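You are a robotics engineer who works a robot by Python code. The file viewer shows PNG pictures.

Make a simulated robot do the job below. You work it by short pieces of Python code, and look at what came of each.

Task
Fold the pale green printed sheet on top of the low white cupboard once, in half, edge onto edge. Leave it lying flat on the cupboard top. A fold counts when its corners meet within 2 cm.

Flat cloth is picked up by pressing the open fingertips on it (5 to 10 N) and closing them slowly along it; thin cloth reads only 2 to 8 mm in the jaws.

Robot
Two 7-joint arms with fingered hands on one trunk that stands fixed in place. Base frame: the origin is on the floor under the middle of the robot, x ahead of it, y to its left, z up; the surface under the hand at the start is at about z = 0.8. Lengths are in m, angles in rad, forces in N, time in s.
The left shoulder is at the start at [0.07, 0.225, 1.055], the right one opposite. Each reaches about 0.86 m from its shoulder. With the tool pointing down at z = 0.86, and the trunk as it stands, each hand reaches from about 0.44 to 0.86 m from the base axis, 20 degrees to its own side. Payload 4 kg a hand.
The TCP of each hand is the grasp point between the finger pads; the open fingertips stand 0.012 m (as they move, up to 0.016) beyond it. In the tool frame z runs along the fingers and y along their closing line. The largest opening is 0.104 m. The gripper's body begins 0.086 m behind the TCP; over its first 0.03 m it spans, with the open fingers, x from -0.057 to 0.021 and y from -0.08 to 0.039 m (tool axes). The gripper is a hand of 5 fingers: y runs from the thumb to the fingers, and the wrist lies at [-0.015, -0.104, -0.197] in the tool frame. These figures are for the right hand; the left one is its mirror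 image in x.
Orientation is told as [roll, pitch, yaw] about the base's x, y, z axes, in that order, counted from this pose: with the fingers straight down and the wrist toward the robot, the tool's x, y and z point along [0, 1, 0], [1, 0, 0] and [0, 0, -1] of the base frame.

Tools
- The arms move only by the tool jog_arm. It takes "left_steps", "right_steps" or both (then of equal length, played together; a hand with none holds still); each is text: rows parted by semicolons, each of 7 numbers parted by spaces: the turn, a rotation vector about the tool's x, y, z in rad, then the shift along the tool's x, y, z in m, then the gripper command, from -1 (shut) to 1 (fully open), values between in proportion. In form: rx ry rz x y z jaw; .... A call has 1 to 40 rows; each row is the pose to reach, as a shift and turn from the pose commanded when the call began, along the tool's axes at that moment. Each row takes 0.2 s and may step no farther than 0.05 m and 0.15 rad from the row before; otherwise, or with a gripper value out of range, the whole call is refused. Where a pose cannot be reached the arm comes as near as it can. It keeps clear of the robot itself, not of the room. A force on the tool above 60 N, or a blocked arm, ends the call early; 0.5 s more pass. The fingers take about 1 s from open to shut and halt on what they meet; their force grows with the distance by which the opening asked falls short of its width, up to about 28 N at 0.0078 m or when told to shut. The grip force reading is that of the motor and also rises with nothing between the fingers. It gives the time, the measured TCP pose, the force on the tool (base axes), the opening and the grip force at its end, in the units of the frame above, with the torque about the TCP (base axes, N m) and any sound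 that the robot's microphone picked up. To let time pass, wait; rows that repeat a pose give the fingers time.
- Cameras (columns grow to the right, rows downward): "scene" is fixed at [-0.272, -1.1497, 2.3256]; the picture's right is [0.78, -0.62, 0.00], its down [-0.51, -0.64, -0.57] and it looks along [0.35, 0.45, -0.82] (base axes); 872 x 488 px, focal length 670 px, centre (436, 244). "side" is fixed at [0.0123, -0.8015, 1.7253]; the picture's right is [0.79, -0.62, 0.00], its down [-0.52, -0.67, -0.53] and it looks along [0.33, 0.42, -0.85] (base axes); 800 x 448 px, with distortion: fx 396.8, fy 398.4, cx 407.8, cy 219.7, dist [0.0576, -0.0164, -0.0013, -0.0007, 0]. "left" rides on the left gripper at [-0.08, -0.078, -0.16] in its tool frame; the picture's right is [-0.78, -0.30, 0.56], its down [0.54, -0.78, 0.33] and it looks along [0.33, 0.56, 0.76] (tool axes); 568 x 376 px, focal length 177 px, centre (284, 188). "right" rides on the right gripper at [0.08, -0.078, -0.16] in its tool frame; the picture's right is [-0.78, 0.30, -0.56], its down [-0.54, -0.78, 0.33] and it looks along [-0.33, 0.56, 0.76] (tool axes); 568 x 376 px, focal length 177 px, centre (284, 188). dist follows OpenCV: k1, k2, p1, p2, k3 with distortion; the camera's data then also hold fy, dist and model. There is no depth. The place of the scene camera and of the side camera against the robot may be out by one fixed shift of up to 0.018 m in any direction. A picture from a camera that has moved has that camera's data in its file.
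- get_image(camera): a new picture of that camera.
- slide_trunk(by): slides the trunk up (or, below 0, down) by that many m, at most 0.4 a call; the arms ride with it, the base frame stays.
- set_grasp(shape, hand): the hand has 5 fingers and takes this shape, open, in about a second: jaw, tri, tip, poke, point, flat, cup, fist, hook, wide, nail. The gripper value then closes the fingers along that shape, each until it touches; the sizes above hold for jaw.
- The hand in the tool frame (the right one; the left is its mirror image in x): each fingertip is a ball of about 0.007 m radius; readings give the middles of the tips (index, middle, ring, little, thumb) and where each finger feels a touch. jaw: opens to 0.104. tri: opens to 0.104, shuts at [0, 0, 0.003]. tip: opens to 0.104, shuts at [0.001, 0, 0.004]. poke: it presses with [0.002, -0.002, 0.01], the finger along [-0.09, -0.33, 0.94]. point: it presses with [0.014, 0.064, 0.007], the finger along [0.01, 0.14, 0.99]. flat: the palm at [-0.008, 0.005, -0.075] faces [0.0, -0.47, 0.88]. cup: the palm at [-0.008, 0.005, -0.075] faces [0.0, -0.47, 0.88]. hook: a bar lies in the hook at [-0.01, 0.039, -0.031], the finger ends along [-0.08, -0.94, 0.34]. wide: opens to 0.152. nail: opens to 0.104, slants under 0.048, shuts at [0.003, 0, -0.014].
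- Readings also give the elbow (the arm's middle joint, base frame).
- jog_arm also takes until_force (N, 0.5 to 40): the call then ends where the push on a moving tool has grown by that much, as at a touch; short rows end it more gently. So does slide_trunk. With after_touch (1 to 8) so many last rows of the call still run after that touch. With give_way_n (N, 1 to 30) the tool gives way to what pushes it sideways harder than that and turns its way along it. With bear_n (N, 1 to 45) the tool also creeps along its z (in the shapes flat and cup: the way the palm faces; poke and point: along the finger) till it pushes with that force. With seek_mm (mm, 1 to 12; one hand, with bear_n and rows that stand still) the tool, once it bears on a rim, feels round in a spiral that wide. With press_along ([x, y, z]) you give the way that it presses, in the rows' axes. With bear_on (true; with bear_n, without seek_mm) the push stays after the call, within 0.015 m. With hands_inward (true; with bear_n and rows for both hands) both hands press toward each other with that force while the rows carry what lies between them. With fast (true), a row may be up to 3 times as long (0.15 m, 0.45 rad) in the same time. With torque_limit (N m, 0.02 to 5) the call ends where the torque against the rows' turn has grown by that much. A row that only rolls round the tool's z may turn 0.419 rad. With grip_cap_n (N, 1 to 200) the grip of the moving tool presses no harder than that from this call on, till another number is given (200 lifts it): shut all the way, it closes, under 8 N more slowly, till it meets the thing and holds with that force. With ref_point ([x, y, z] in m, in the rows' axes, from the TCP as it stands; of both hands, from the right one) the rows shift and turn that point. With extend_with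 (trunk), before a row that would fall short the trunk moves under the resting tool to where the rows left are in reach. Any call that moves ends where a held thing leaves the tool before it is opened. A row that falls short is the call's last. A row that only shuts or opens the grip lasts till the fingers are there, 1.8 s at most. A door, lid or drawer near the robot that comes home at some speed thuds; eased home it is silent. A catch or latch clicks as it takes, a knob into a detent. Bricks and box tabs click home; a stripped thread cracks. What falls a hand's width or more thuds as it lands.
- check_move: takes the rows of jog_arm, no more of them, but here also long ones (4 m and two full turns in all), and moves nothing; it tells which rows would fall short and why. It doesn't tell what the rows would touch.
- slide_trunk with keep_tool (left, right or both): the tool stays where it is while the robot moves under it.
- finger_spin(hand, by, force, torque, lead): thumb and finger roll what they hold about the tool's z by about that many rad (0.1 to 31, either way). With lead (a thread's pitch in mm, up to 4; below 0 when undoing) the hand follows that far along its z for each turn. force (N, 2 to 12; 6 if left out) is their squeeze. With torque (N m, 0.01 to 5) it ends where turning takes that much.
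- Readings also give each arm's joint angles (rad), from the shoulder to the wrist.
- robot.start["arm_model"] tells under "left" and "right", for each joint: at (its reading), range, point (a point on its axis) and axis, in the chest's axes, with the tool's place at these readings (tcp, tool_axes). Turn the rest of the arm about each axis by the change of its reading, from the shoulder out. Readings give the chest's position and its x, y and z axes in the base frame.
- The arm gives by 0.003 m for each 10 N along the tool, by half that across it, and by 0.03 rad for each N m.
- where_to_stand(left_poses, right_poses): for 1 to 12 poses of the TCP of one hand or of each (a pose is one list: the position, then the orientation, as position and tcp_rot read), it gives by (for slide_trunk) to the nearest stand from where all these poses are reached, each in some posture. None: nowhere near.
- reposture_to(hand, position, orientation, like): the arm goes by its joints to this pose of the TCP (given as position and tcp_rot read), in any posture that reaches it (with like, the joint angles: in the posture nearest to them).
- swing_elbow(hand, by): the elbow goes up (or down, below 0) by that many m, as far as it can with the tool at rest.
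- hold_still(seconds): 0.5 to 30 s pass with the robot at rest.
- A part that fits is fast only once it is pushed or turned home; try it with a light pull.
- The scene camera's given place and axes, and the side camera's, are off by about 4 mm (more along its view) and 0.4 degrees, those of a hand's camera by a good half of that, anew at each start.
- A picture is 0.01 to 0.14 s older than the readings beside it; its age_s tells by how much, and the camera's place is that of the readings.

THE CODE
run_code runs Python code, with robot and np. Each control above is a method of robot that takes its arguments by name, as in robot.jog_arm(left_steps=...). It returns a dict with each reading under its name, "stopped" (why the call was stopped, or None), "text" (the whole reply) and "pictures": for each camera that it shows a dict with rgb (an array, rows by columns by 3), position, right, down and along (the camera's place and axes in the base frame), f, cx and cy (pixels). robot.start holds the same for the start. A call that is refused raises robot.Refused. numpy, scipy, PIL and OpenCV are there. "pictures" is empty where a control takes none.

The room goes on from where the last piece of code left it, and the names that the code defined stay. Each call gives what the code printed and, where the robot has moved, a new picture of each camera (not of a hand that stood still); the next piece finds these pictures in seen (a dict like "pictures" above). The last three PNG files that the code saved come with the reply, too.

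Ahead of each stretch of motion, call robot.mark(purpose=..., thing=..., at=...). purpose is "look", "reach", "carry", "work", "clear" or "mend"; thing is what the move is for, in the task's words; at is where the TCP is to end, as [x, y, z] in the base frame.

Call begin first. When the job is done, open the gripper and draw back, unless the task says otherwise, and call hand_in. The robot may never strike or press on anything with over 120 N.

Request:
begin()

```text
The code runs in /workdir/runs/start0.
time_s: 0.0
left_position: [0.5925, -0.0276, 1.0607]
left_tcp_rot: [0.0, -0.001, 0.002]
left_contact_force: [0.0, 0.3, -0.5]
left_wrist_torque: [0.0, 0.01, -0.02]
left_gripper_width: 0.1035
left_grasp_force: 0.1
left_shape: jaw
left_fingertips: [[-0.0061, 0.0585, 0.0036], [0.0108, 0.0592, 0.0046], [0.0279, 0.0599, 0.0004], [0.0433, 0.0575, -0.0185], [0.0001, -0.0589, 0.0013]]
left_joint angles: [1.613, 0.051, -0.948, 1.361, 0.812, -1.908, 0.979]
left_elbow: [0.4009, 0.2246, 1.0812]
right_position: [0.4007, -0.46, 1.0966]
right_tcp_rot: [-0.001, 0.002, -0.001]
right_contact_force: [-0.4, 0.8, -0.3]
right_wrist_torque: [0.04, 0.02, 0.02]
right_gripper_width: 0.1036
right_grasp_force: 0.0
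right_shape: jaw
right_fingertips: [[0.0058, 0.0579, 0.0021], [-0.0115, 0.0586, 0.0044], [-0.0279, 0.0596, -0.0006], [-0.0433, 0.0564, -0.019], [-0.0006, -0.058, 0.0032]]
right_joint angles: [0.578, 2.03, -0.131, 1.868, 1.969, -1.258, 0.218]
right_elbow: [0.008, -0.5212, 1.1867]
trunk travel left (down, up): [-0.55, 0.39]
chest position: [0.0002, -0.0012, 1.0557]
chest axes: [[1.0, 0.0002, -0.0002], [-0.0002, 1.0, 0.0002], [0.0002, -0.0002, 1.0]]
at 0 s; pictures: scene, right, left, side
```

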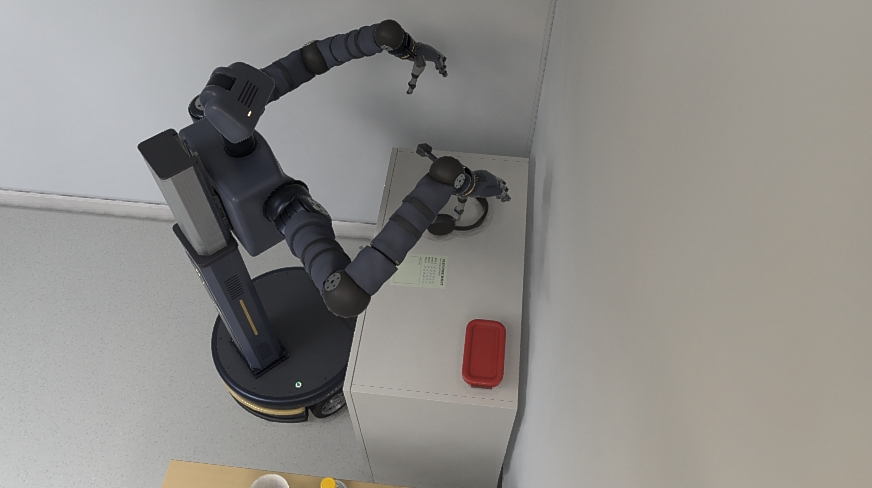

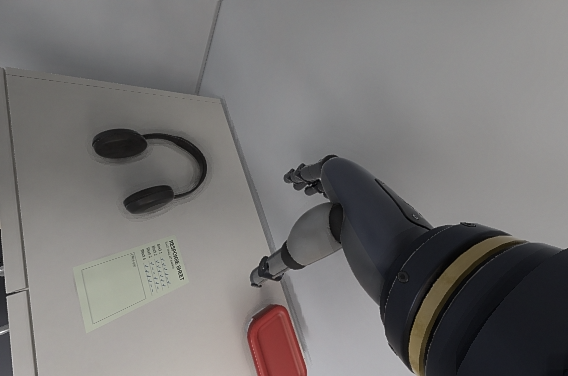

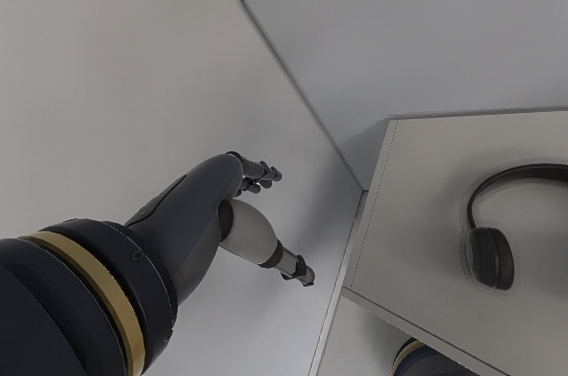

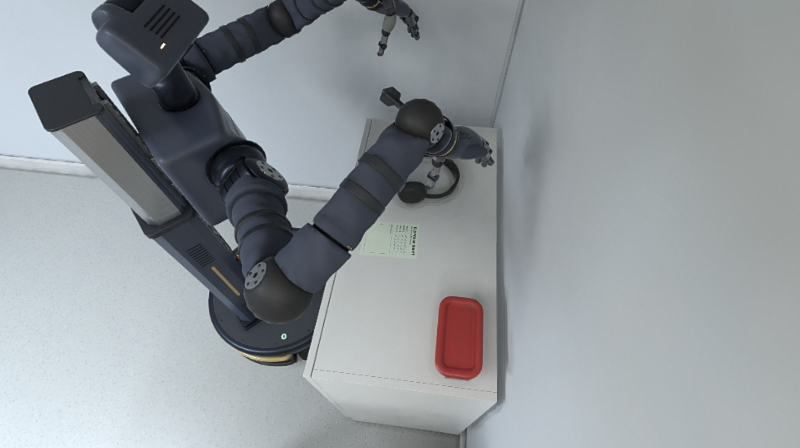

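```python
import numpy as np, cv2
from PIL import Image
S=robot.start
print(S.keys())
for k,v in S['pictures'].items():
    print(k,{a:(b if a!='rgb' else b.shape) for a,b in v.items()})
print(S['arm_model'])
def crop(p,box,s,name):
    im=Image.fromarray(p['rgb']).crop(box); im=im.resize((im.width*s,im.height*s),Image.BICUBIC); im.save(name)
P=S['pictures']
crop(P['scene'],(370,230,490,310),8,'a.png')
crop(P['side'],(340,200,440,280),8,'b.png')
crop(P['right'],(50,210,210,350),6,'c.png')
```

```text
dict_keys(['stopped', 'text', 'time_s', 'left_position', 'left_tcp_rot', 'left_contact_force', 'left_wrist_torque', 'left_gripper_width', 'left_grasp_force', 'left_shape', 'left_fingertips', 'left_joint angles', 'left_elbow', 'right_position', 'right_tcp_rot', 'right_contact_force', 'right_wrist_torque', 'right_gripper_width', 'right_grasp_force', 'right_shape', 'right_fingertips', 'right_joint angles', 'right_elbow', 'trunk travel left (down, up)', 'chest position', 'chest axes', 'pictures', 'arm_model'])
scene {'position': array([-0.272 , -1.1497,  2.3256]), 'right': array([ 0.7837, -0.6211,  0.    ]), 'down': array([-0.5101, -0.6436, -0.5705]), 'along': array([ 0.3544,  0.4471, -0.8213]), 'f': 670.4, 'cx': 436.0, 'cy': 244.0, 'age_s': 0.112, 'rgb': (488, 872, 3)}
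right {'position': array([ 0.3223, -0.3811,  1.2563]), 'right': array([ 0.2958, -0.7756,  0.5575]), 'down': array([-0.7754, -0.5359, -0.3341]), 'along': array([ 0.5579, -0.3335, -0.76  ]), 'f': 176.6, 'cx': 284.0, 'cy': 188.0, 'age_s': 0.104, 'rgb': (376, 568, 3)}
left {'position': array([ 0.5153, -0.1082,  1.2207]), 'right': array([-0.2949, -0.7771, -0.556 ]), 'down': array([-0.7788,  0.5327, -0.3313]), 'along': array([ 0.5537,  0.3353, -0.7622]), 'f': 176.6, 'cx': 284.0, 'cy': 188.0, 'age_s': 0.097, 'rgb': (376, 568, 3)}
side {'position': array([ 0.0123, -0.8015,  1.7253]), 'right': array([ 0.7874, -0.6165,  0.    ]), 'down': array([-0.5218, -0.6664, -0.5326]), 'along': array([ 0.3283,  0.4193, -0.8464]), 'f': 396.8, 'cx': 407.8, 'cy': 219.7, 'fy': 398.4, 'dist': array([ 0.0576, -0.0164, -0.0013, -0.0007,  0.    ]), 'model': 'radial', 'age_s': 0.106, 'rgb': (448, 800, 3)}
{'left': {'at': [1.61216, 0.04992, -0.94806, 1.36205, 0.8114, -1.9073, 0.97965], 'range': [[-1.15192, 2.96706], [-0.40143, 2.56563], [-2.56563, 2.56563], [0.03491, 2.51327], [-2.86234, 2.86234], [-2.00713, 2.00713], [-3.00197, 3.00197]], 'point': [[0.0698, 0.1552, 0.0], [0.0698, 0.2252, 0.0], [0.1686, 0.2301, 0.0041], [0.3995, 0.2254, 0.0254], [0.441, 0.1521, 0.0814], [0.4879, -0.013, 0.2038], [0.521, -0.013, 0.1598]], 'axis': [[0.0, -1.0, 0.0002], [-0.0415, 0.0002, 0.9991], [-0.9979, -0.0498, -0.0415], [0.0628, -0.5827, -0.8103], [-0.2226, 0.7833, -0.5805], [-0.6624, -0.5584, -0.4994], [-0.6017, -0.0006, 0.7987]], 'slides': [False, False, False, False, False, False, False], 'tcp': [0.5924, -0.028, 0.0065], 'tool_axes': [[-0.0013, 1.0, -0.0003], [1.0, 0.0013, -0.0001], [-0.0001, -0.0003, -1.0]]}, 'right': {'at': [0.57683, 2.02999, -0.1316, 1.86768, 1.96838, -1.25821, 0.21852], 'range': [[-1.15192, 2.96706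], [-0.40143, 2.56563], [-2.56563, 2.56563], [0.03491, 2.51327], [-2.86234, 2.86234], [-2.00713, 2.00713], [-3.00197, 3.00197]], 'point': [[0.0698, -0.1548, 0.0001], [0.0698, -0.2248, 0.0001], [0.0459, -0.3135, 0.0369], [0.0079, -0.5217, 0.1316], [0.1005, -0.5187, 0.1725], [0.2958, -0.4752, 0.2387], [0.329, -0.4752, 0.1948]], 'axis': [[0.0, -1.0, 0.0002], [-0.8381, -0.0001, -0.5455], [-0.2418, -0.8963, 0.3717], [-0.3747, 0.4396, 0.8163], [0.9266, 0.2066, 0.3141], [0.1733, -0.9761, 0.1309], [0.6025, -0.0001, -0.7981]], 'slides': [False, False, False, False, False, False, False], 'tcp': [0.4004, -0.4602, 0.0415], 'tool_axes': [[-0.0003, 1.0, -0.0003], [1.0, 0.0003, 0.0008], [0.0008, -0.0003, -1.0]]}}
at 0 s; pictures: a.png, b.png, c.png
```

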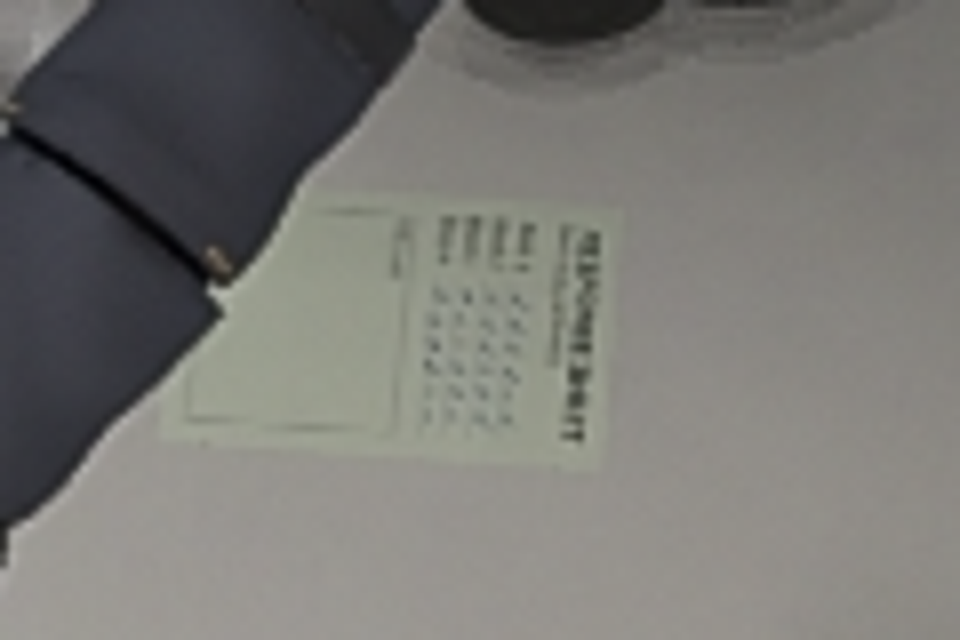

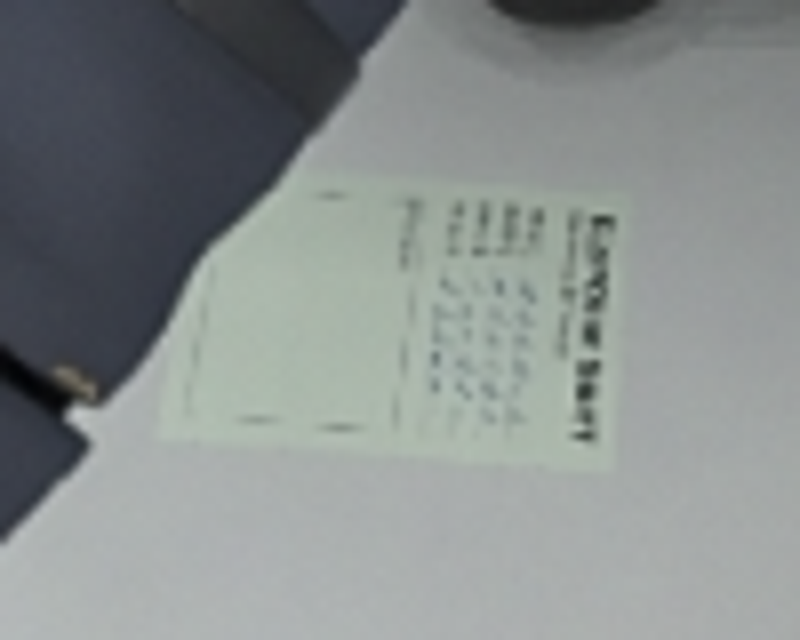

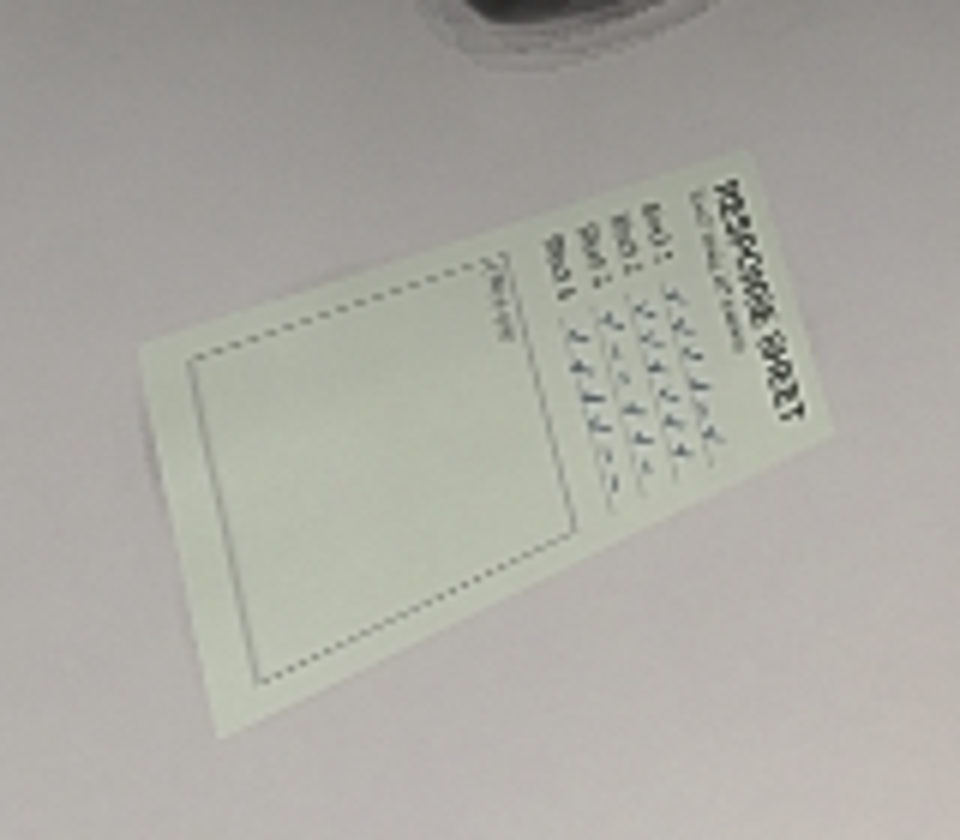

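```python
def ray(p,u,v):
    if 'dist' in p:
        K=np.array([[p['f'],0,p['cx']],[0,p['fy'],p['cy']],[0,0,1]])
        x,y=cv2.undistortPoints(np.array([[[u,v]]],float),K,np.array(p['dist']))[0,0]
    else:
        x,y=(u-p['cx'])/p['f'],(v-p['cy'])/p['f']
    d=np.array(p['along'])+x*np.array(p['right'])+y*np.array(p['down'])
    return np.array(p['position']),d/np.linalg.norm(d)
def onz(p,u,v,z):
    o,d=ray(p,u,v); return o+d*(z-o[2])/d[2]
def tri(rs):
    A=np.zeros((3,3));b=np.zeros(3)
    for o,d in rs:
        M=np.eye(3)-np.outer(d,d);A+=M;b+=M@o
    x=np.linalg.solve(A,b)
    return x,[round(float(np.linalg.norm(np.cross(x-o,d))),4) for o,d in rs]
def proj(p,X):
    X=np.atleast_2d(X)-np.array(p['position'])
    c=np.stack([X@p['right'],X@p['down'],X@p['along']],1)
    if 'dist' in p:
        K=np.array([[p['f'],0,p['cx']],[0,p['fy'],p['cy']],[0,0,1]])
        return cv2.projectPoints(c,np.zeros(3),np.zeros(3),K,np.array(p['dist']))[0][:,0]
    return np.stack([p['cx']+p['f']*c[:,0]/c[:,2],p['cy']+p['f']*c[:,1]/c[:,2]],1)
np.set_printoptions(precision=4,suppress=True)
R_=dict(A=(175,235),B=(189.17,282),C=(86.5,333.3),D=(72.83,267.5))
Sc=dict(A=(448.1,255.6),B=(445.25,289),C=(390,284.5))
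Sd=dict(A=(418.75,224),B=(416.5,259),C=(359.6,254.6))
for k in 'ABC':
    print(k,tri([ray(P['right'],*R_[k]),ray(P['scene'],*Sc[k]),ray(P['side'],*Sd[k])]),tri([ray(P['right'],*R_[k]),ray(P['scene'],*Sc[k])]),tri([ray(P['right'],*R_[k]),ray(P['side'],*Sd[k])]))
for z in (0.78,0.79,0.8,0.81):
    c={k:onz(P['right'],*R_[k],z) for k in 'ABCD'}
    print(z,c,[np.linalg.norm(c[a]-c[b]) for a,b in ('AB','BC','CD','DA')])
# cupboard
for n,uv in dict(fl=(393,148),bl=(529,157),br=(517,404),fr=(344,390)).items(): print(n,onz(P['scene'],*uv,0.8))
for n,uv in dict(fl=(367,119),bl=(497,127),br=(497,395),fr=(304,376)).items(): print(n,onz(P['side'],*uv,0.8))
for n,uv in dict(hp1=(441,224),hp2=(487,210),box=(468,322),box2=(505,325),box3=(463,382)).items(): print(n,onz(P['scene'],*uv,0.83))
for k in P: Image.fromarray(P[k]['rgb']).resize((P[k]['rgb'].shape[1]*2,P[k]['rgb'].shape[0]*2),Image.BICUBIC).save(k+'.png') if k!='left' else None
```

```text
A (array([ 0.3825, -0.3789,  0.8144]), [0.0027, 0.0014, 0.0019]) (array([ 0.383 , -0.3792,  0.8163]), [0.0019, 0.0019]) (array([ 0.3833, -0.3791,  0.8122]), [0.0022, 0.0022])
B (array([ 0.3145, -0.4531,  0.806 ]), [0.0033, 0.0026, 0.0015]) (array([ 0.315 , -0.4529,  0.8075]), [0.0028, 0.0028]) (array([ 0.3156, -0.454 ,  0.8039]), [0.0021, 0.0021])
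C (array([ 0.2074, -0.3527,  0.8057]), [0.0044, 0.0033, 0.0024]) (array([ 0.2087, -0.3532,  0.8077]), [0.0037, 0.0037]) (array([ 0.2076, -0.3535,  0.8022]), [0.003, 0.003])
0.78 {'A': array([ 0.3898, -0.3801,  0.78  ]), 'B': array([ 0.317, -0.459,  0.78 ]), 'C': array([ 0.2043, -0.3544,  0.78  ]), 'D': array([ 0.2785, -0.2746,  0.78  ])} [np.float64(0.10730150172365166), np.float64(0.15377703833801915), np.float64(0.10901555592812516), np.float64(0.1532796126227365)]
0.79 {'A': array([ 0.3883, -0.3801,  0.79  ]), 'B': array([ 0.3171, -0.4573,  0.79  ]), 'C': array([ 0.2068, -0.355 ,  0.79  ]), 'D': array([ 0.2795, -0.2768,  0.79  ])} [np.float64(0.10504868833453447), np.float64(0.1505484631052242), np.float64(0.10672675567769214), np.float64(0.15006148092794888)]
0.8 {'A': array([ 0.3869, -0.3801,  0.8   ]), 'B': array([ 0.3173, -0.4557,  0.8   ]), 'C': array([ 0.2092, -0.3555,  0.8   ]), 'D': array([ 0.2804, -0.2791,  0.8   ])} [np.float64(0.10279587494541727), np.float64(0.1473198878724294), np.float64(0.10443795542725912), np.float64(0.14684334923316122)]
0.81 {'A': array([ 0.3855, -0.3801,  0.81  ]), 'B': array([ 0.3174, -0.4541,  0.81  ]), 'C': array([ 0.2117, -0.3561,  0.81  ]), 'D': array([ 0.2813, -0.2813,  0.81  ])} [np.float64(0.10054306155630009), np.float64(0.14409131263963454), np.float64(0.10214915517682605), np.float64(0.14362521753837357)]
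fl [0.506  0.0448 0.8   ]
bl [ 0.8086 -0.2423  0.8   ]
br [ 0.2496 -0.8016  0.8   ]
fr [-0.053  -0.5169  0.8   ]
fl [0.5045 0.0425 0.8   ]
bl [ 0.8117 -0.2443  0.8   ]
br [ 0.2494 -0.8083  0.8   ]
fr [-0.0561 -0.5204  0.8   ]
hp1 [ 0.4262 -0.2912  0.83  ]
hp2 [ 0.5583 -0.3334  0.83  ]
box [ 0.2881 -0.5725  0.83  ]
box2 [ 0.3554 -0.6366  0.83  ]
box3 [ 0.1756 -0.6883  0.83  ]
at 0 s; pictures: scene.png, right.png, side.png
```

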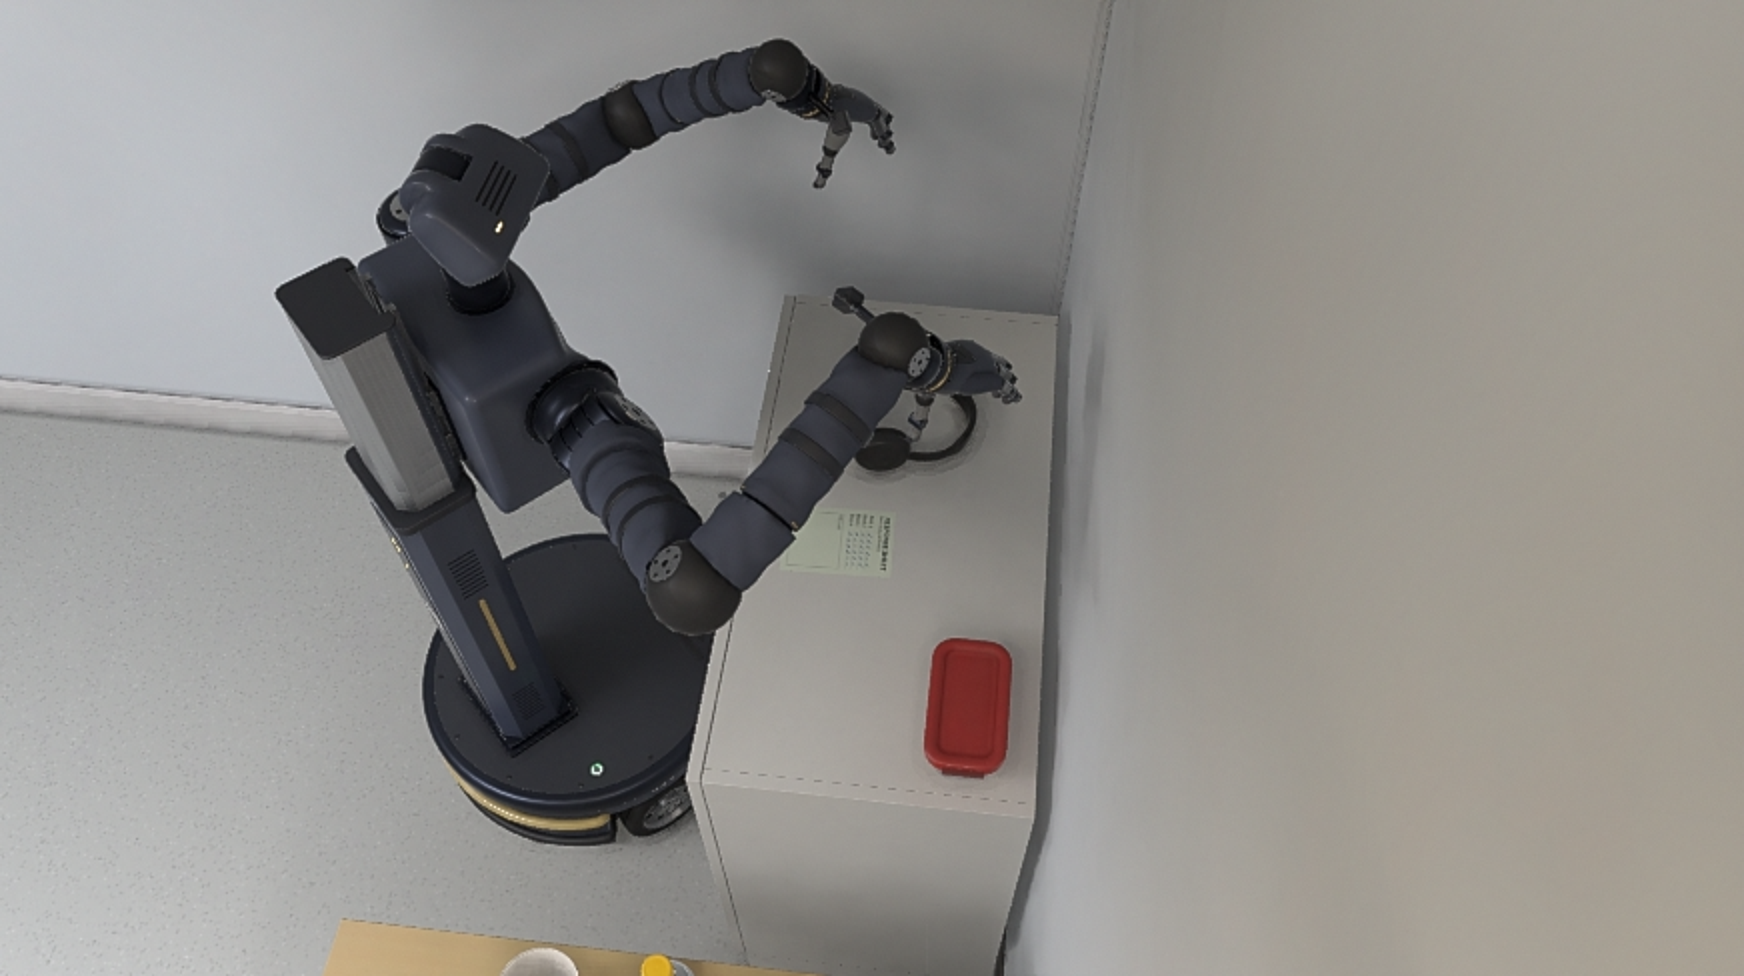

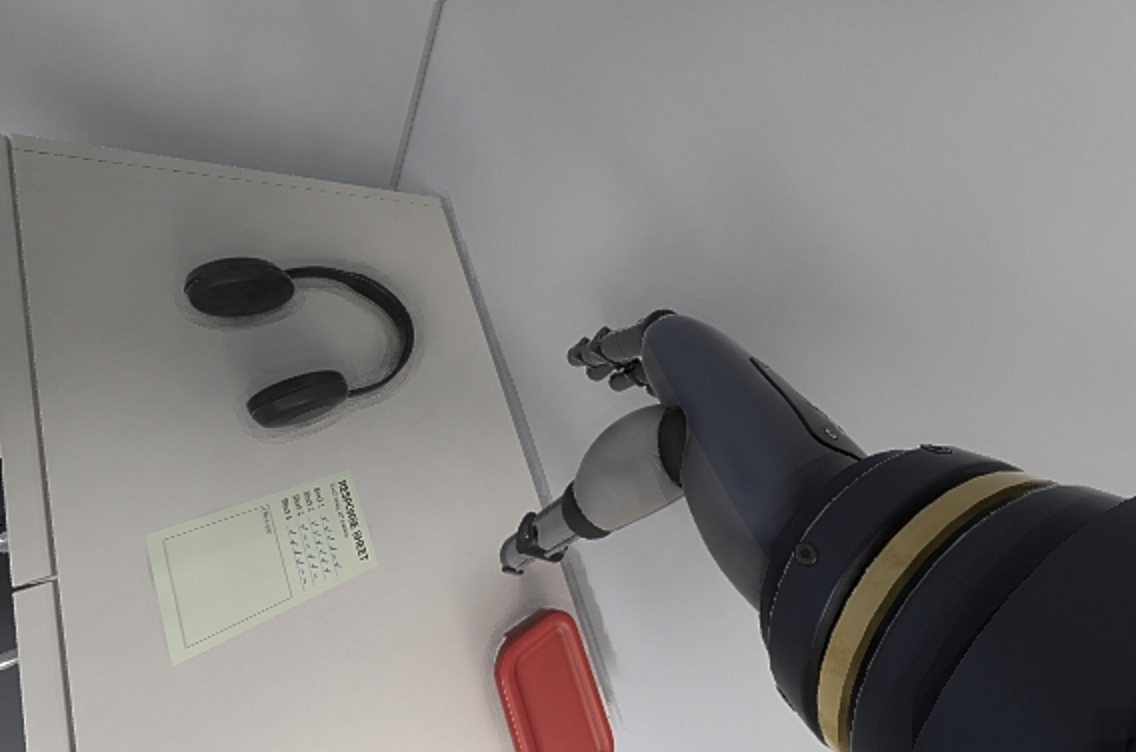

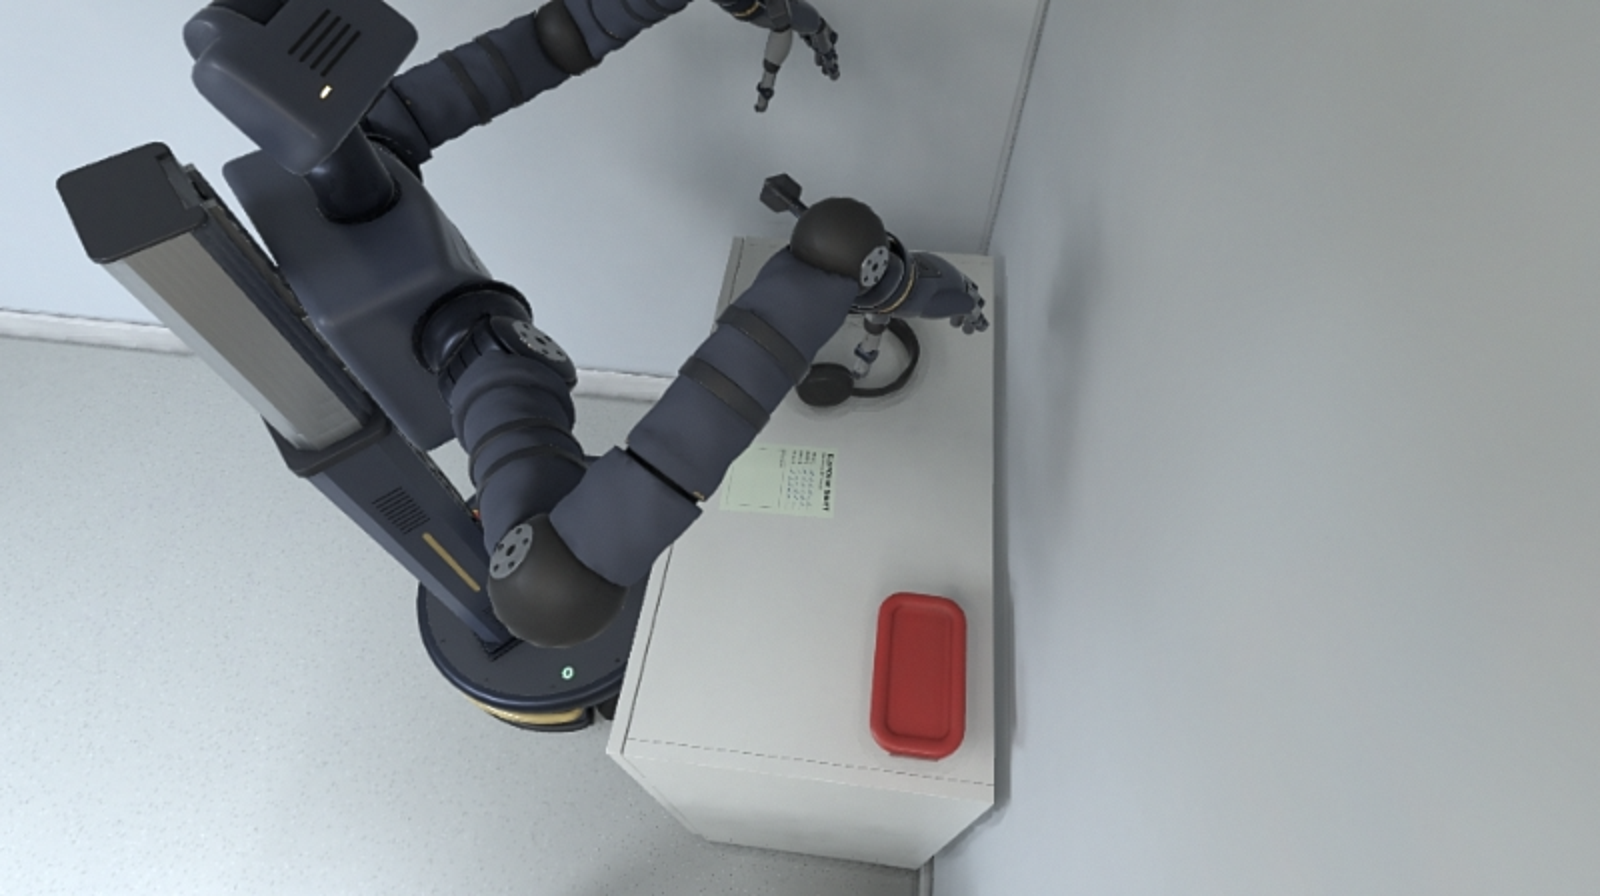

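```python
def avg(cam,n=8):
    ims=[robot.get_image(camera=cam) for i in range(n)]
    p=dict(ims[-1]['pictures'][cam]); p['rgb']=np.mean([i['pictures'][cam]['rgb'].astype(float) for i in ims],0).round().astype(np.uint8)
    return p
def cropc(p,box,s,name,lo=None,hi=None):
    a=p['rgb'][box[1]:box[3],box[0]:box[2]].astype(float)
    lo=np.percentile(a,2) if lo is None else lo; hi=np.percentile(a,99.5) if hi is None else hi
    a=np.clip((a-lo)/(hi-lo),0,1)*255
    im=Image.fromarray(a.astype(np.uint8)); im.resize((im.width*s,im.height*s),Image.BICUBIC).save(name)
pr=avg('right',4)
cropc(pr,(55,220,205,345),8,'c.png',120,205)
r=robot.get_image(camera='side'); print(r['text'])
```

```text
taken
at 0 s; pictures: c.png
```

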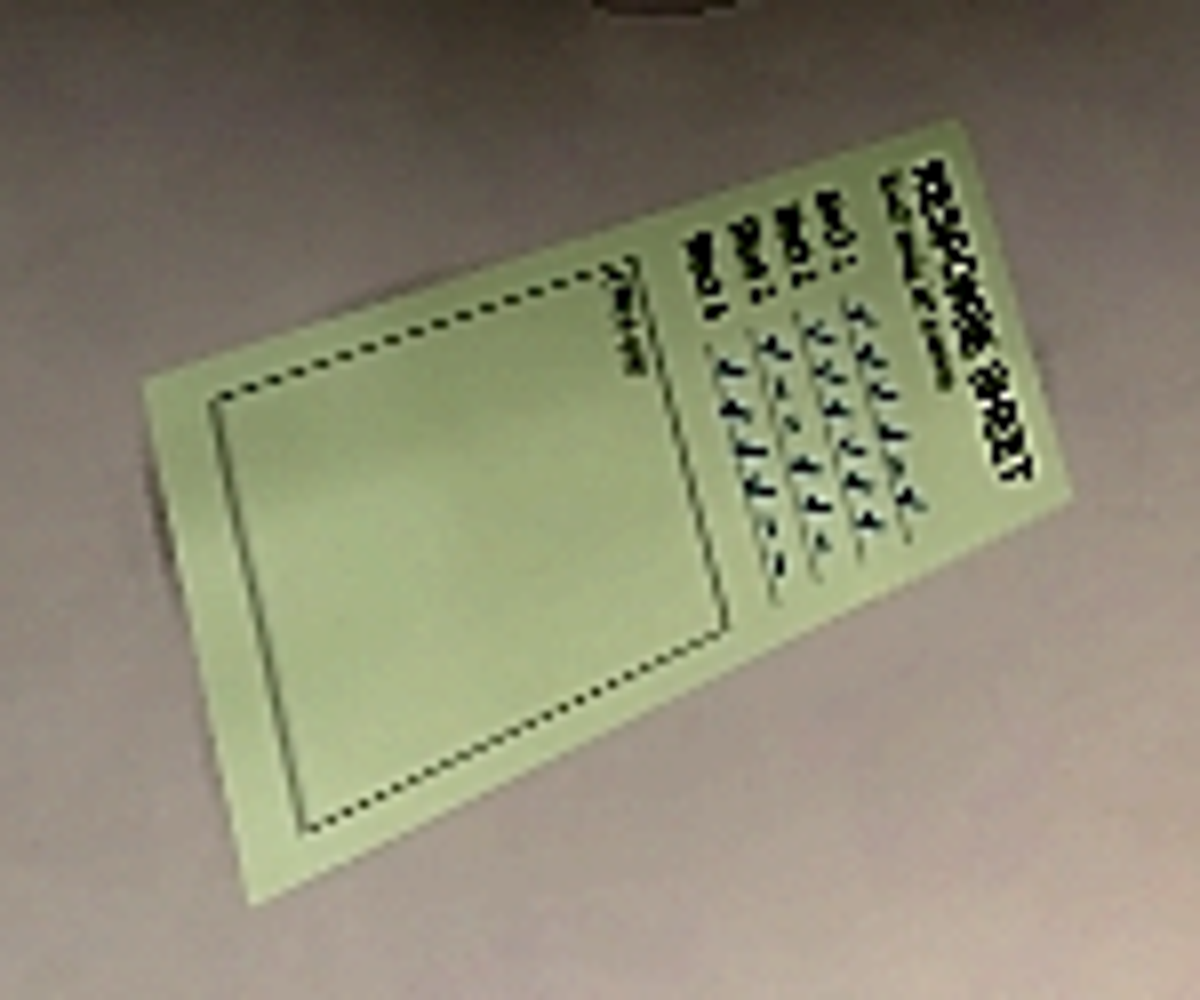

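```python
from scipy.spatial.transform import Rotation as Rot, Slerp
R0=np.array([[0,1,0],[1,0,0],[0,0,-1.]]).T
def Rof(rpy): return Rot.from_euler('xyz',rpy).as_matrix()@R0
def rpy(R): return Rot.from_matrix(R@R0.T).as_euler('xyz')
Z=np.array([0,0,1.])
cs={k:onz(P['right'],*R_[k],0.799) for k in 'ABCD'}
c0=np.mean(list(cs.values()),0)
u=(cs['A']+cs['B']-cs['C']-cs['D']);u/=np.linalg.norm(u)
v2=(cs['A']+cs['D']-cs['C']-cs['B']);v2/=np.linalg.norm(v2)
print(c0,np.degrees(np.arctan2(u[1],u[0])),np.degrees(np.arctan2(v2[1],v2[0]))-90)
v=np.cross(Z,u)
def rotax(ax,deg): return Rot.from_rotvec(np.array(ax)*np.radians(deg)).as_matrix()
Rp=np.stack([v,u,-Z],1)
def Rtilt(th): return rotax(v,th)@Rp
print(Rtilt(45)[:,2]@u)
def pose(p,R): return [float(x) for x in list(p)+list(rpy(R))]
def W(a,b,z): return c0*[1,1,0]+a*u+b*v+z*Z
RL=np.stack([u,-v,-Z],1)
rp=[pose(W(0,0,0.812),Rp),pose(W(0,0,0.89),Rtilt(20)),pose(W(0.02,0,0.815),Rtilt(50)),pose(W(0.04,-0.04,0.812),Rtilt(30)),pose(W(0.04,0.04,0.812),Rtilt(30))]
print(robot.where_to_stand(right_poses=rp)['text'])
for yw in (0,25,50):
  for t in (0,-20):
    RLL=rotax(v,t)@rotax(Z,yw)@RL
    lp=[pose(W(-0.02,0,0.812),RLL)]
    print(yw,t,robot.where_to_stand(left_poses=lp)['text'],'|',robot.where_to_stand(left_poses=lp,right_poses=rp)['text'])
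```

```text
[ 0.2984 -0.3676  0.799 ] -43.165387864149636 -42.799908221935205
-0.7071067811865475
by: 0.2
0 0 by: None | by: None
0 -20 by: None | by: None
25 0 by: None | by: None
25 -20 by: None | by: None
50 0 by: None | by: None
50 -20 by: None | by: None
at 0 s; pictures: scene, side
```

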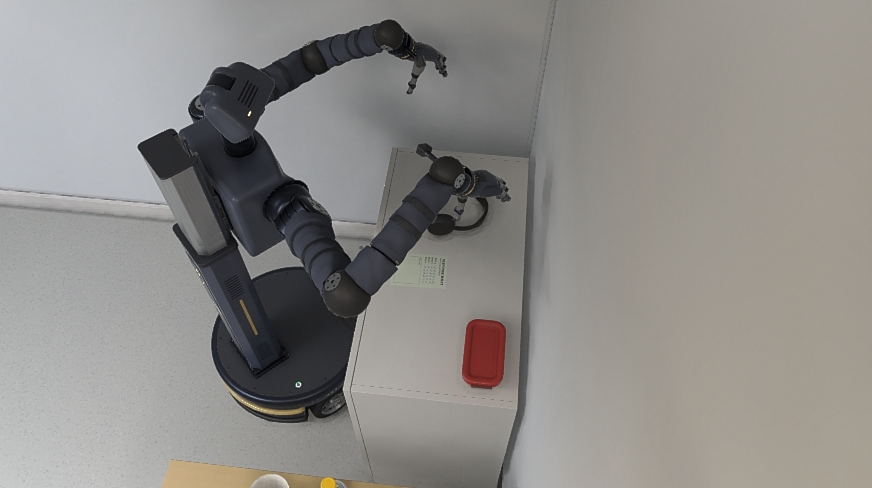

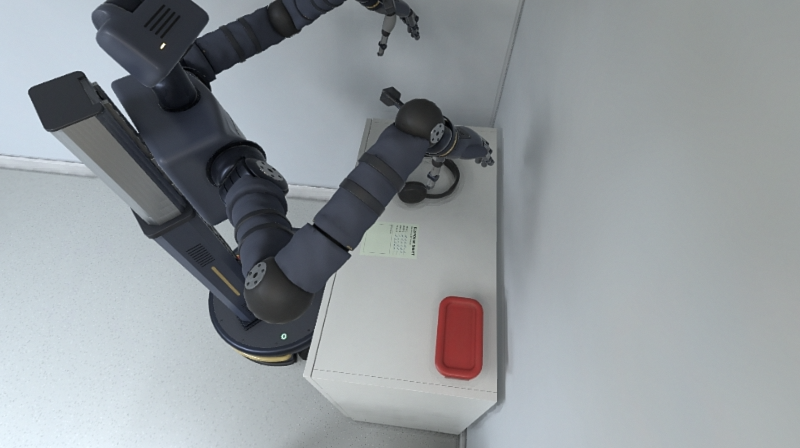

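```python
from scipy.optimize import least_squares
AM=S['arm_model']
def fk(h,q,cz=1.0557,pts=False):
    m=AM[h]; R=np.eye(3); t=np.zeros(3); out=[]
    for i in range(7):
        a=np.array(m['axis'][i]);a/=np.linalg.norm(a);p=np.array(m['point'][i])
        out.append(R@p+t+[0,0,cz])
        Ri=Rot.from_rotvec(a*(q[i]-m['at'][i])).as_matrix()
        t=R@(p-Ri@p)+t; R=R@Ri
    pos=R@np.array(m['tcp'])+t+[0,0,cz]; Rt=R@np.array(m['tool_axes']).T
    return (pos,Rt,out) if pts else (pos,Rt)
print(fk('left',S['left_joint angles'],pts=True))
def ik(h,p,R,cz,q0=None,n=4):
    rg=np.array(AM[h]['range']); best=None
    rs=np.random.RandomState(0)
    for k in range(n):
        q=np.array(q0 if q0 is not None else AM[h]['at']) if k==0 else rs.uniform(rg[:,0],rg[:,1])
        q=np.clip(q,rg[:,0]+.051,rg[:,1]-.051)
        def f(q):
            pp,RR=fk(h,q,cz); return np.r_[pp-p,0.2*Rot.from_matrix(RR@R.T).as_rotvec()]
        r=least_squares(f,q,bounds=(rg[:,0]+.05,rg[:,1]-.05),max_nfev=60)
        if best is None or r.cost<best.cost: best=r
        if best.cost<1e-8: break
    return best.x,np.sqrt(2*best.cost)
def Ryl(yaw,lean): # lean>0: fingers point forward (along tool y heading), wrist lower
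    R=rotax(Z,yaw)@R0
    return R@rotax([1,0,0],-lean)
print(Ryl(0,30))
for (a,b) in ((-0.02,0),(-0.06,0.03),(-0.08,0.06),(-0.09,0.1)):
  for lean in (0,15,30,40):
    row=[]
    for yaw in (-70,-90,-110,-133):
        t=robot.where_to_stand(left_poses=[pose(W(a,b,0.812),Ryl(yaw,lean))])
        row.append(t['text'])
    print(a,b,W(a,b,0.812),lean,row)
```

```text
(array([ 0.5927, -0.0272,  1.0625]), array([[-0.0027,  1.    , -0.0007],
       [ 1.    ,  0.0027,  0.0002],
       [ 0.0002, -0.0007, -1.    ]]), [array([0.0698, 0.1552, 1.0557]), array([0.0698, 0.2252, 1.0557]), array([0.1686, 0.2302, 1.0599]), array([0.3995, 0.2258, 1.0814]), array([0.4411, 0.1525, 1.1374]), array([ 0.4883, -0.0124,  1.2598]), array([ 0.5214, -0.0124,  1.2158])])
[[ 0.     0.866  0.5  ]
 [ 1.     0.     0.   ]
 [ 0.     0.5   -0.866]]
-0.02 0 [ 0.2838 -0.3539  0.812 ] 0 ['by: None', 'by: None', 'by: None', 'by: None']
-0.02 0 [ 0.2838 -0.3539  0.812 ] 15 ['by: None', 'by: 0.0', 'by: -0.1', 'by: None']
-0.02 0 [ 0.2838 -0.3539  0.812 ] 30 ['by: 0.0', 'by: 0.0', 'by: 0.0', 'by: None']
-0.02 0 [ 0.2838 -0.3539  0.812 ] 40 ['by: 0.0', 'by: 0.0', 'by: 0.0', 'by: -0.1']
-0.06 0.03 [ 0.2752 -0.3046  0.812 ] 0 ['by: None', 'by: 0.0', 'by: 0.0', 'by: None']
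-0.06 0.03 [ 0.2752 -0.3046  0.812 ] 15 ['by: 0.0', 'by: 0.0', 'by: 0.0', 'by: -0.1']
-0.06 0.03 [ 0.2752 -0.3046  0.812 ] 30 ['by: 0.0', 'by: 0.0', 'by: 0.0', 'by: -0.1']
-0.06 0.03 [ 0.2752 -0.3046  0.812 ] 40 ['by: 0.0', 'by: 0.0', 'by: 0.0', 'by: -0.1']
-0.08 0.06 [ 0.2811 -0.2691  0.812 ] 0 ['by: 0.0', 'by: 0.0', 'by: 0.0', 'by: 0.0']
-0.08 0.06 [ 0.2811 -0.2691  0.812 ] 15 ['by: 0.0', 'by: 0.0', 'by: 0.0', 'by: 0.0']
-0.08 0.06 [ 0.2811 -0.2691  0.812 ] 30 ['by: 0.0', 'by: 0.0', 'by: 0.0', 'by: -0.1']
-0.08 0.06 [ 0.2811 -0.2691  0.812 ] 40 ['by: 0.0', 'by: 0.0', 'by: 0.0', 'by: -0.1']
-0.09 0.1 [ 0.3012 -0.2331  0.812 ] 0 ['by: 0.0', 'by: 0.0', 'by: 0.0', 'by: 0.0']
-0.09 0.1 [ 0.3012 -0.2331  0.812 ] 15 ['by: 0.0', 'by: 0.0', 'by: 0.0', 'by: 0.0']
-0.09 0.1 [ 0.3012 -0.2331  0.812 ] 30 ['by: 0.0', 'by: 0.0', 'by: 0.0', 'by: 0.0']
-0.09 0.1 [ 0.3012 -0.2331  0.812 ] 40 ['by: 0.0', 'by: 0.0', 'by: 0.0', 'by: -0.1']
at 0 s; pictures: scene, side
```

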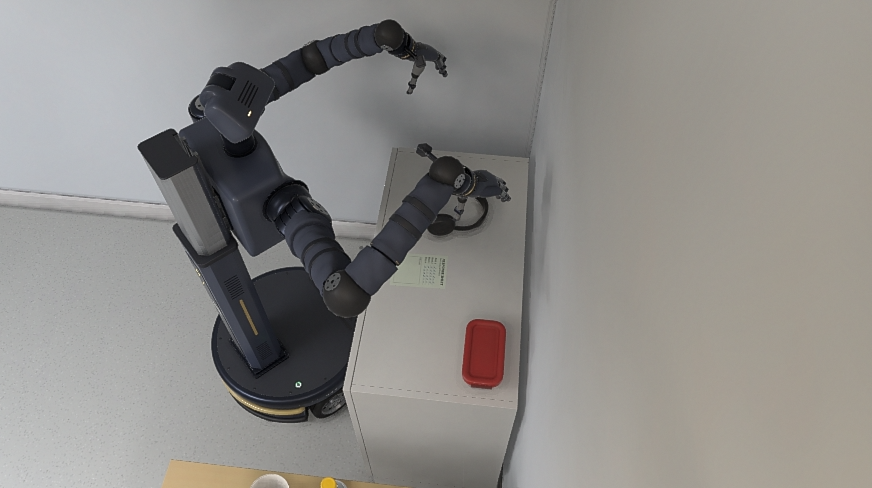

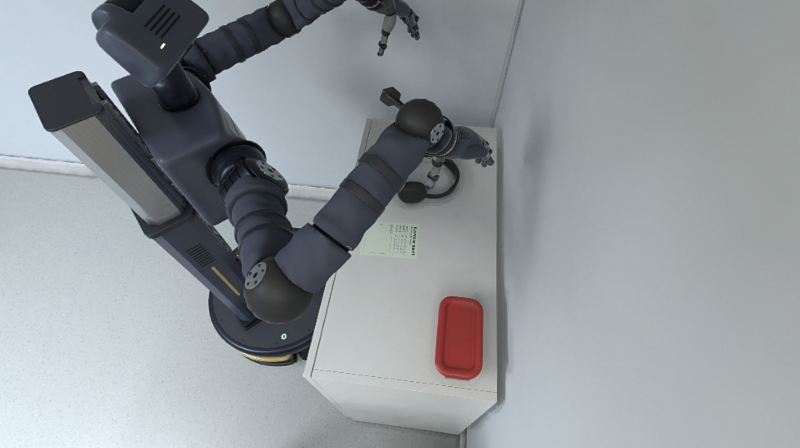

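```python
rp=[pose(W(0,0,0.812),Rp),pose(W(-0.02,0,0.89),Rtilt(20)),pose(W(-0.02,0,0.815),Rtilt(50)),pose(W(0.0,-0.04,0.812),Rtilt(30)),pose(W(0.0,0.04,0.812),Rtilt(30))]
for x in rp: print(robot.where_to_stand(right_poses=[x])['text'])
for (a,b) in ((-0.04,0.0),(-0.06,0.0),(-0.06,0.02)):
  for lean in (15,30,40):
    row=[]
    for yaw in (-60,-75,-90,-105):
        t=robot.where_to_stand(left_poses=[pose(W(a,b,0.812),Ryl(yaw,lean))],right_poses=rp)
        row.append(t['text'])
    print(a,b,W(a,b,0.812),lean,row)
for dz in (0.05,0.1,0.15,0.2,0.25):
    print(dz,ik('right',W(0,0,0.812),Rp,1.0557+dz,n=2), ik('left',W(-0.06,0.01,0.812),Ryl(-80,30),1.0557+dz,n=2))
```

```text
by: 0.2
by: -0.1
by: 0.0
by: 0.0
by: 0.0
-0.04 0.0 [ 0.2692 -0.3402  0.812 ] 15 ['by: None', 'by: None', 'by: -0.3', 'by: -0.3']
-0.04 0.0 [ 0.2692 -0.3402  0.812 ] 30 ['by: None', 'by: -0.3', 'by: -0.3', 'by: -0.3']
-0.04 0.0 [ 0.2692 -0.3402  0.812 ] 40 ['by: -0.3', 'by: -0.3', 'by: -0.3', 'by: -0.3']
-0.06 0.0 [ 0.2546 -0.3265  0.812 ] 15 ['by: None', 'by: -0.3', 'by: -0.3', 'by: -0.3']
-0.06 0.0 [ 0.2546 -0.3265  0.812 ] 30 ['by: None', 'by: 0.2', 'by: -0.3', 'by: -0.3']
-0.06 0.0 [ 0.2546 -0.3265  0.812 ] 40 ['by: -0.3', 'by: -0.3', 'by: -0.3', 'by: -0.3']
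-0.06 0.02 [ 0.2683 -0.3119  0.812 ] 15 ['by: None', 'by: 0.2', 'by: -0.3', 'by: -0.3']
-0.06 0.02 [ 0.2683 -0.3119  0.812 ] 30 ['by: 0.2', 'by: 0.2', 'by: -0.3', 'by: -0.3']
-0.06 0.02 [ 0.2683 -0.3119  0.812 ] 40 ['by: 0.2', 'by: 0.2', 'by: -0.3', 'by: -0.3']
0.05 (array([ 2.1049,  1.6691, -2.5156,  2.4633,  0.717 , -1.4417,  1.6935]), np.float64(0.0495215499107548)) (array([ 0.6518, -0.1132, -1.4738,  1.7863,  0.2774, -0.7787,  0.4135]), np.float64(1.1075776686268025e-08))
0.1 (array([-0.9618,  2.4652, -0.1909,  2.4633,  0.2647, -1.0327,  2.952 ]), np.float64(0.028508119571455628)) (array([ 0.3168, -0.1345, -1.2798,  1.6887,  0.325 , -0.7291, -0.046 ]), np.float64(4.417140190474387e-11))
0.15 (array([ 0.0846,  1.461 , -1.007 ,  2.4472,  0.1075, -1.4046,  2.0831]), np.float64(1.158410785566394e-06)) (array([ 0.4628, -0.0803, -1.4724,  1.5666,  0.2345, -0.5269,  0.2392]), np.float64(2.2233943057505226e-08))
0.2 (array([ 0.0204,  1.3434, -1.0229,  2.3082,  0.001 , -1.3598,  2.0841]), np.float64(5.454613990293301e-08)) (array([ 0.3352, -0.0975, -1.394 ,  1.4173,  0.335 , -0.4049, -0.024 ]), np.float64(6.532591372731947e-08))
0.25 (array([ 0.0135,  1.2355, -1.0743,  2.1543, -0.082 , -1.2992,  2.0987]), np.float64(1.5338264904493617e-08)) (array([ 0.5473, -0.1217, -1.7294,  1.2343,  2.8109,  0.2263, -2.1675]), np.float64(0.0010833345401894169))
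at 0 s; pictures: scene, side
```

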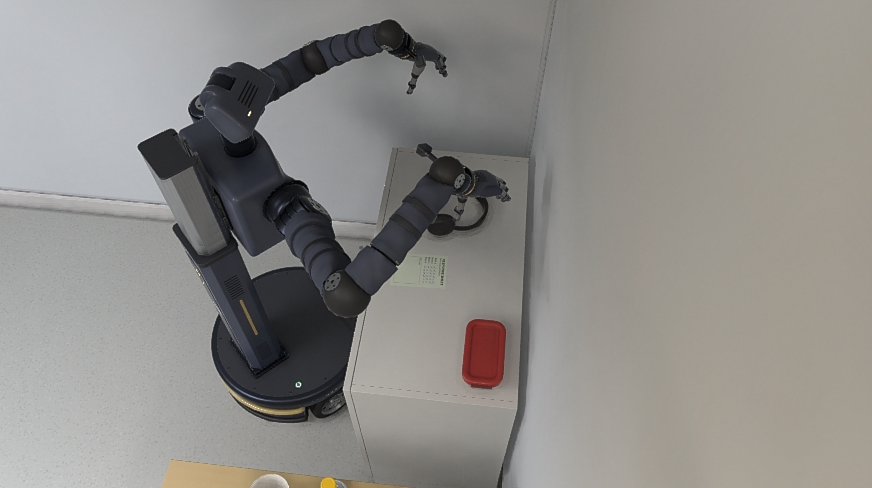

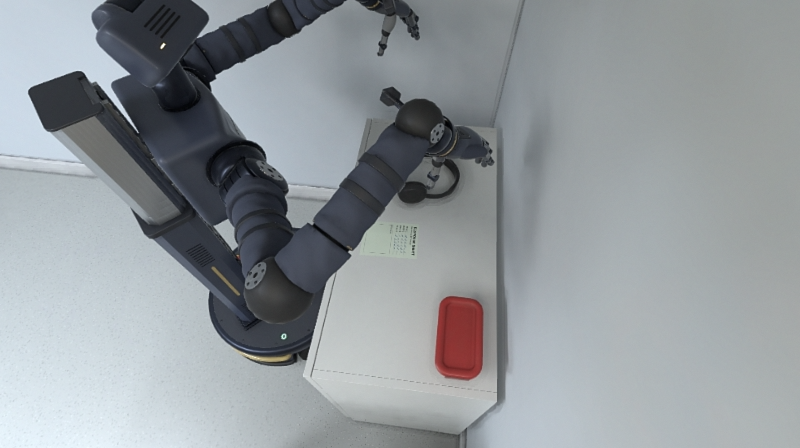

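```python
last=S
def cur(h,r=None):
    r=r or last
    return np.array(r[h+'_position']),Rof(r[h+'_tcp_rot'])
def rows(p0,Rr,poses,jaws):
    out=[]
    for (p,R),j in zip(poses,jaws):
        rv=Rot.from_matrix(Rr.T@R).as_rotvec(); t=Rr.T@(p-p0)
        out.append(' '.join('%.5f'%x for x in list(rv)+list(t)+[j]))
    return '; '.join(out)
def ease(n): 
    s=np.arange(1,n+1)/n; return 0.5-0.5*np.cos(np.pi*s)
def path(pts,Rs,n,e=True):
    # Bezier through control points, slerp through orientations
    from math import comb
    ss=ease(n) if e else np.arange(1,n+1)/n
    m=len(pts)-1
    sl=Slerp(np.linspace(0,1,len(Rs)),Rot.from_matrix(np.array(Rs)))
    return [(sum(comb(m,i)*s**i*(1-s)**(m-i)*np.array(pts[i]) for i in range(m+1)),sl(min(s,1)).as_matrix()) for s in ss],ss
def jw(w): return 2*w/0.104-1
def loc(p): 
    d=np.array(p)-c0*[1,1,0]; return np.array([d@u,d@v,d[2]])
robot.mark(purpose='reach',thing='pale green printed sheet',at=[float(x) for x in W(0,0,0.815)])
last=robot.slide_trunk(by=0.2,keep_tool='both'); print(last['text'])
p0,Rr=cur('right')
ps,ss=path([p0,W(0,0,0.95),W(0,0,0.855)],[Rr,Rp],14)
st=rows(p0,Rr,ps,1+(jw(0.054)-1)*ss)
print(robot.check_move(right_steps=st)['text'])
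```

```text
time_s: 3.6
left_position: [0.5926, -0.0274, 1.0612]
left_tcp_rot: [0.0, -0.001, 0.002]
left_contact_force: [0.8, 1.0, -0.2]
left_wrist_torque: [0.0, -0.01, 0.02]
left_gripper_width: 0.1035
left_grasp_force: 0.0
left_shape: jaw
left_fingertips: [[-0.0061, 0.0585, 0.0036], [0.0108, 0.0592, 0.0046], [0.0279, 0.0599, 0.0004], [0.0433, 0.0575, -0.0185], [0.0001, -0.0589, 0.0013]]
left_joint angles: [1.244, 0.166, -1.141, 1.569, 0.609, -1.682, 1.126]
left_elbow: [0.3829, 0.2635, 1.1571]
right_position: [0.4005, -0.4599, 1.0962]
right_tcp_rot: [-0.001, 0.002, -0.001]
right_contact_force: [0.2, -0.1, 0.5]
right_wrist_torque: [0.01, 0.01, -0.01]
right_gripper_width: 0.1036
right_grasp_force: 0.1
right_shape: jaw
right_fingertips: [[0.0058, 0.0579, 0.0021], [-0.0115, 0.0586, 0.0044], [-0.0279, 0.0596, -0.0006], [-0.0433, 0.0564, -0.019], [-0.0006, -0.058, 0.0032]]
right_joint angles: [0.721, 2.005, -0.833, 2.152, 1.588, -0.728, 0.365]
right_elbow: [-0.0043, -0.5317, 1.3567]
trunk travel left (down, up): [-0.75, 0.19]
chest position: [-0.0006, -0.0017, 1.254]
chest axes: [[1.0, 0.0, -0.0001], [0.0, 1.0, 0.0002], [0.0001, -0.0002, 1.0]]
right hand would fall short: row 7, 8, 9, 10, 11 (row 7: joint 4 at its end (1 is at the shoulder); short by 0.026 m and 0.07 rad; another posture of the arm reaches the last pose; with extend_with the robot looks for a place from which the rows are in reach)
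right fingertips at the last pose, as now bent (base frame): [[0.345, -0.403, 0.852], [0.335, -0.416, 0.851], [0.323, -0.429, 0.855], [0.311, -0.438, 0.874], [0.256, -0.328, 0.853]]
at 4 s; pictures: scene, side
```

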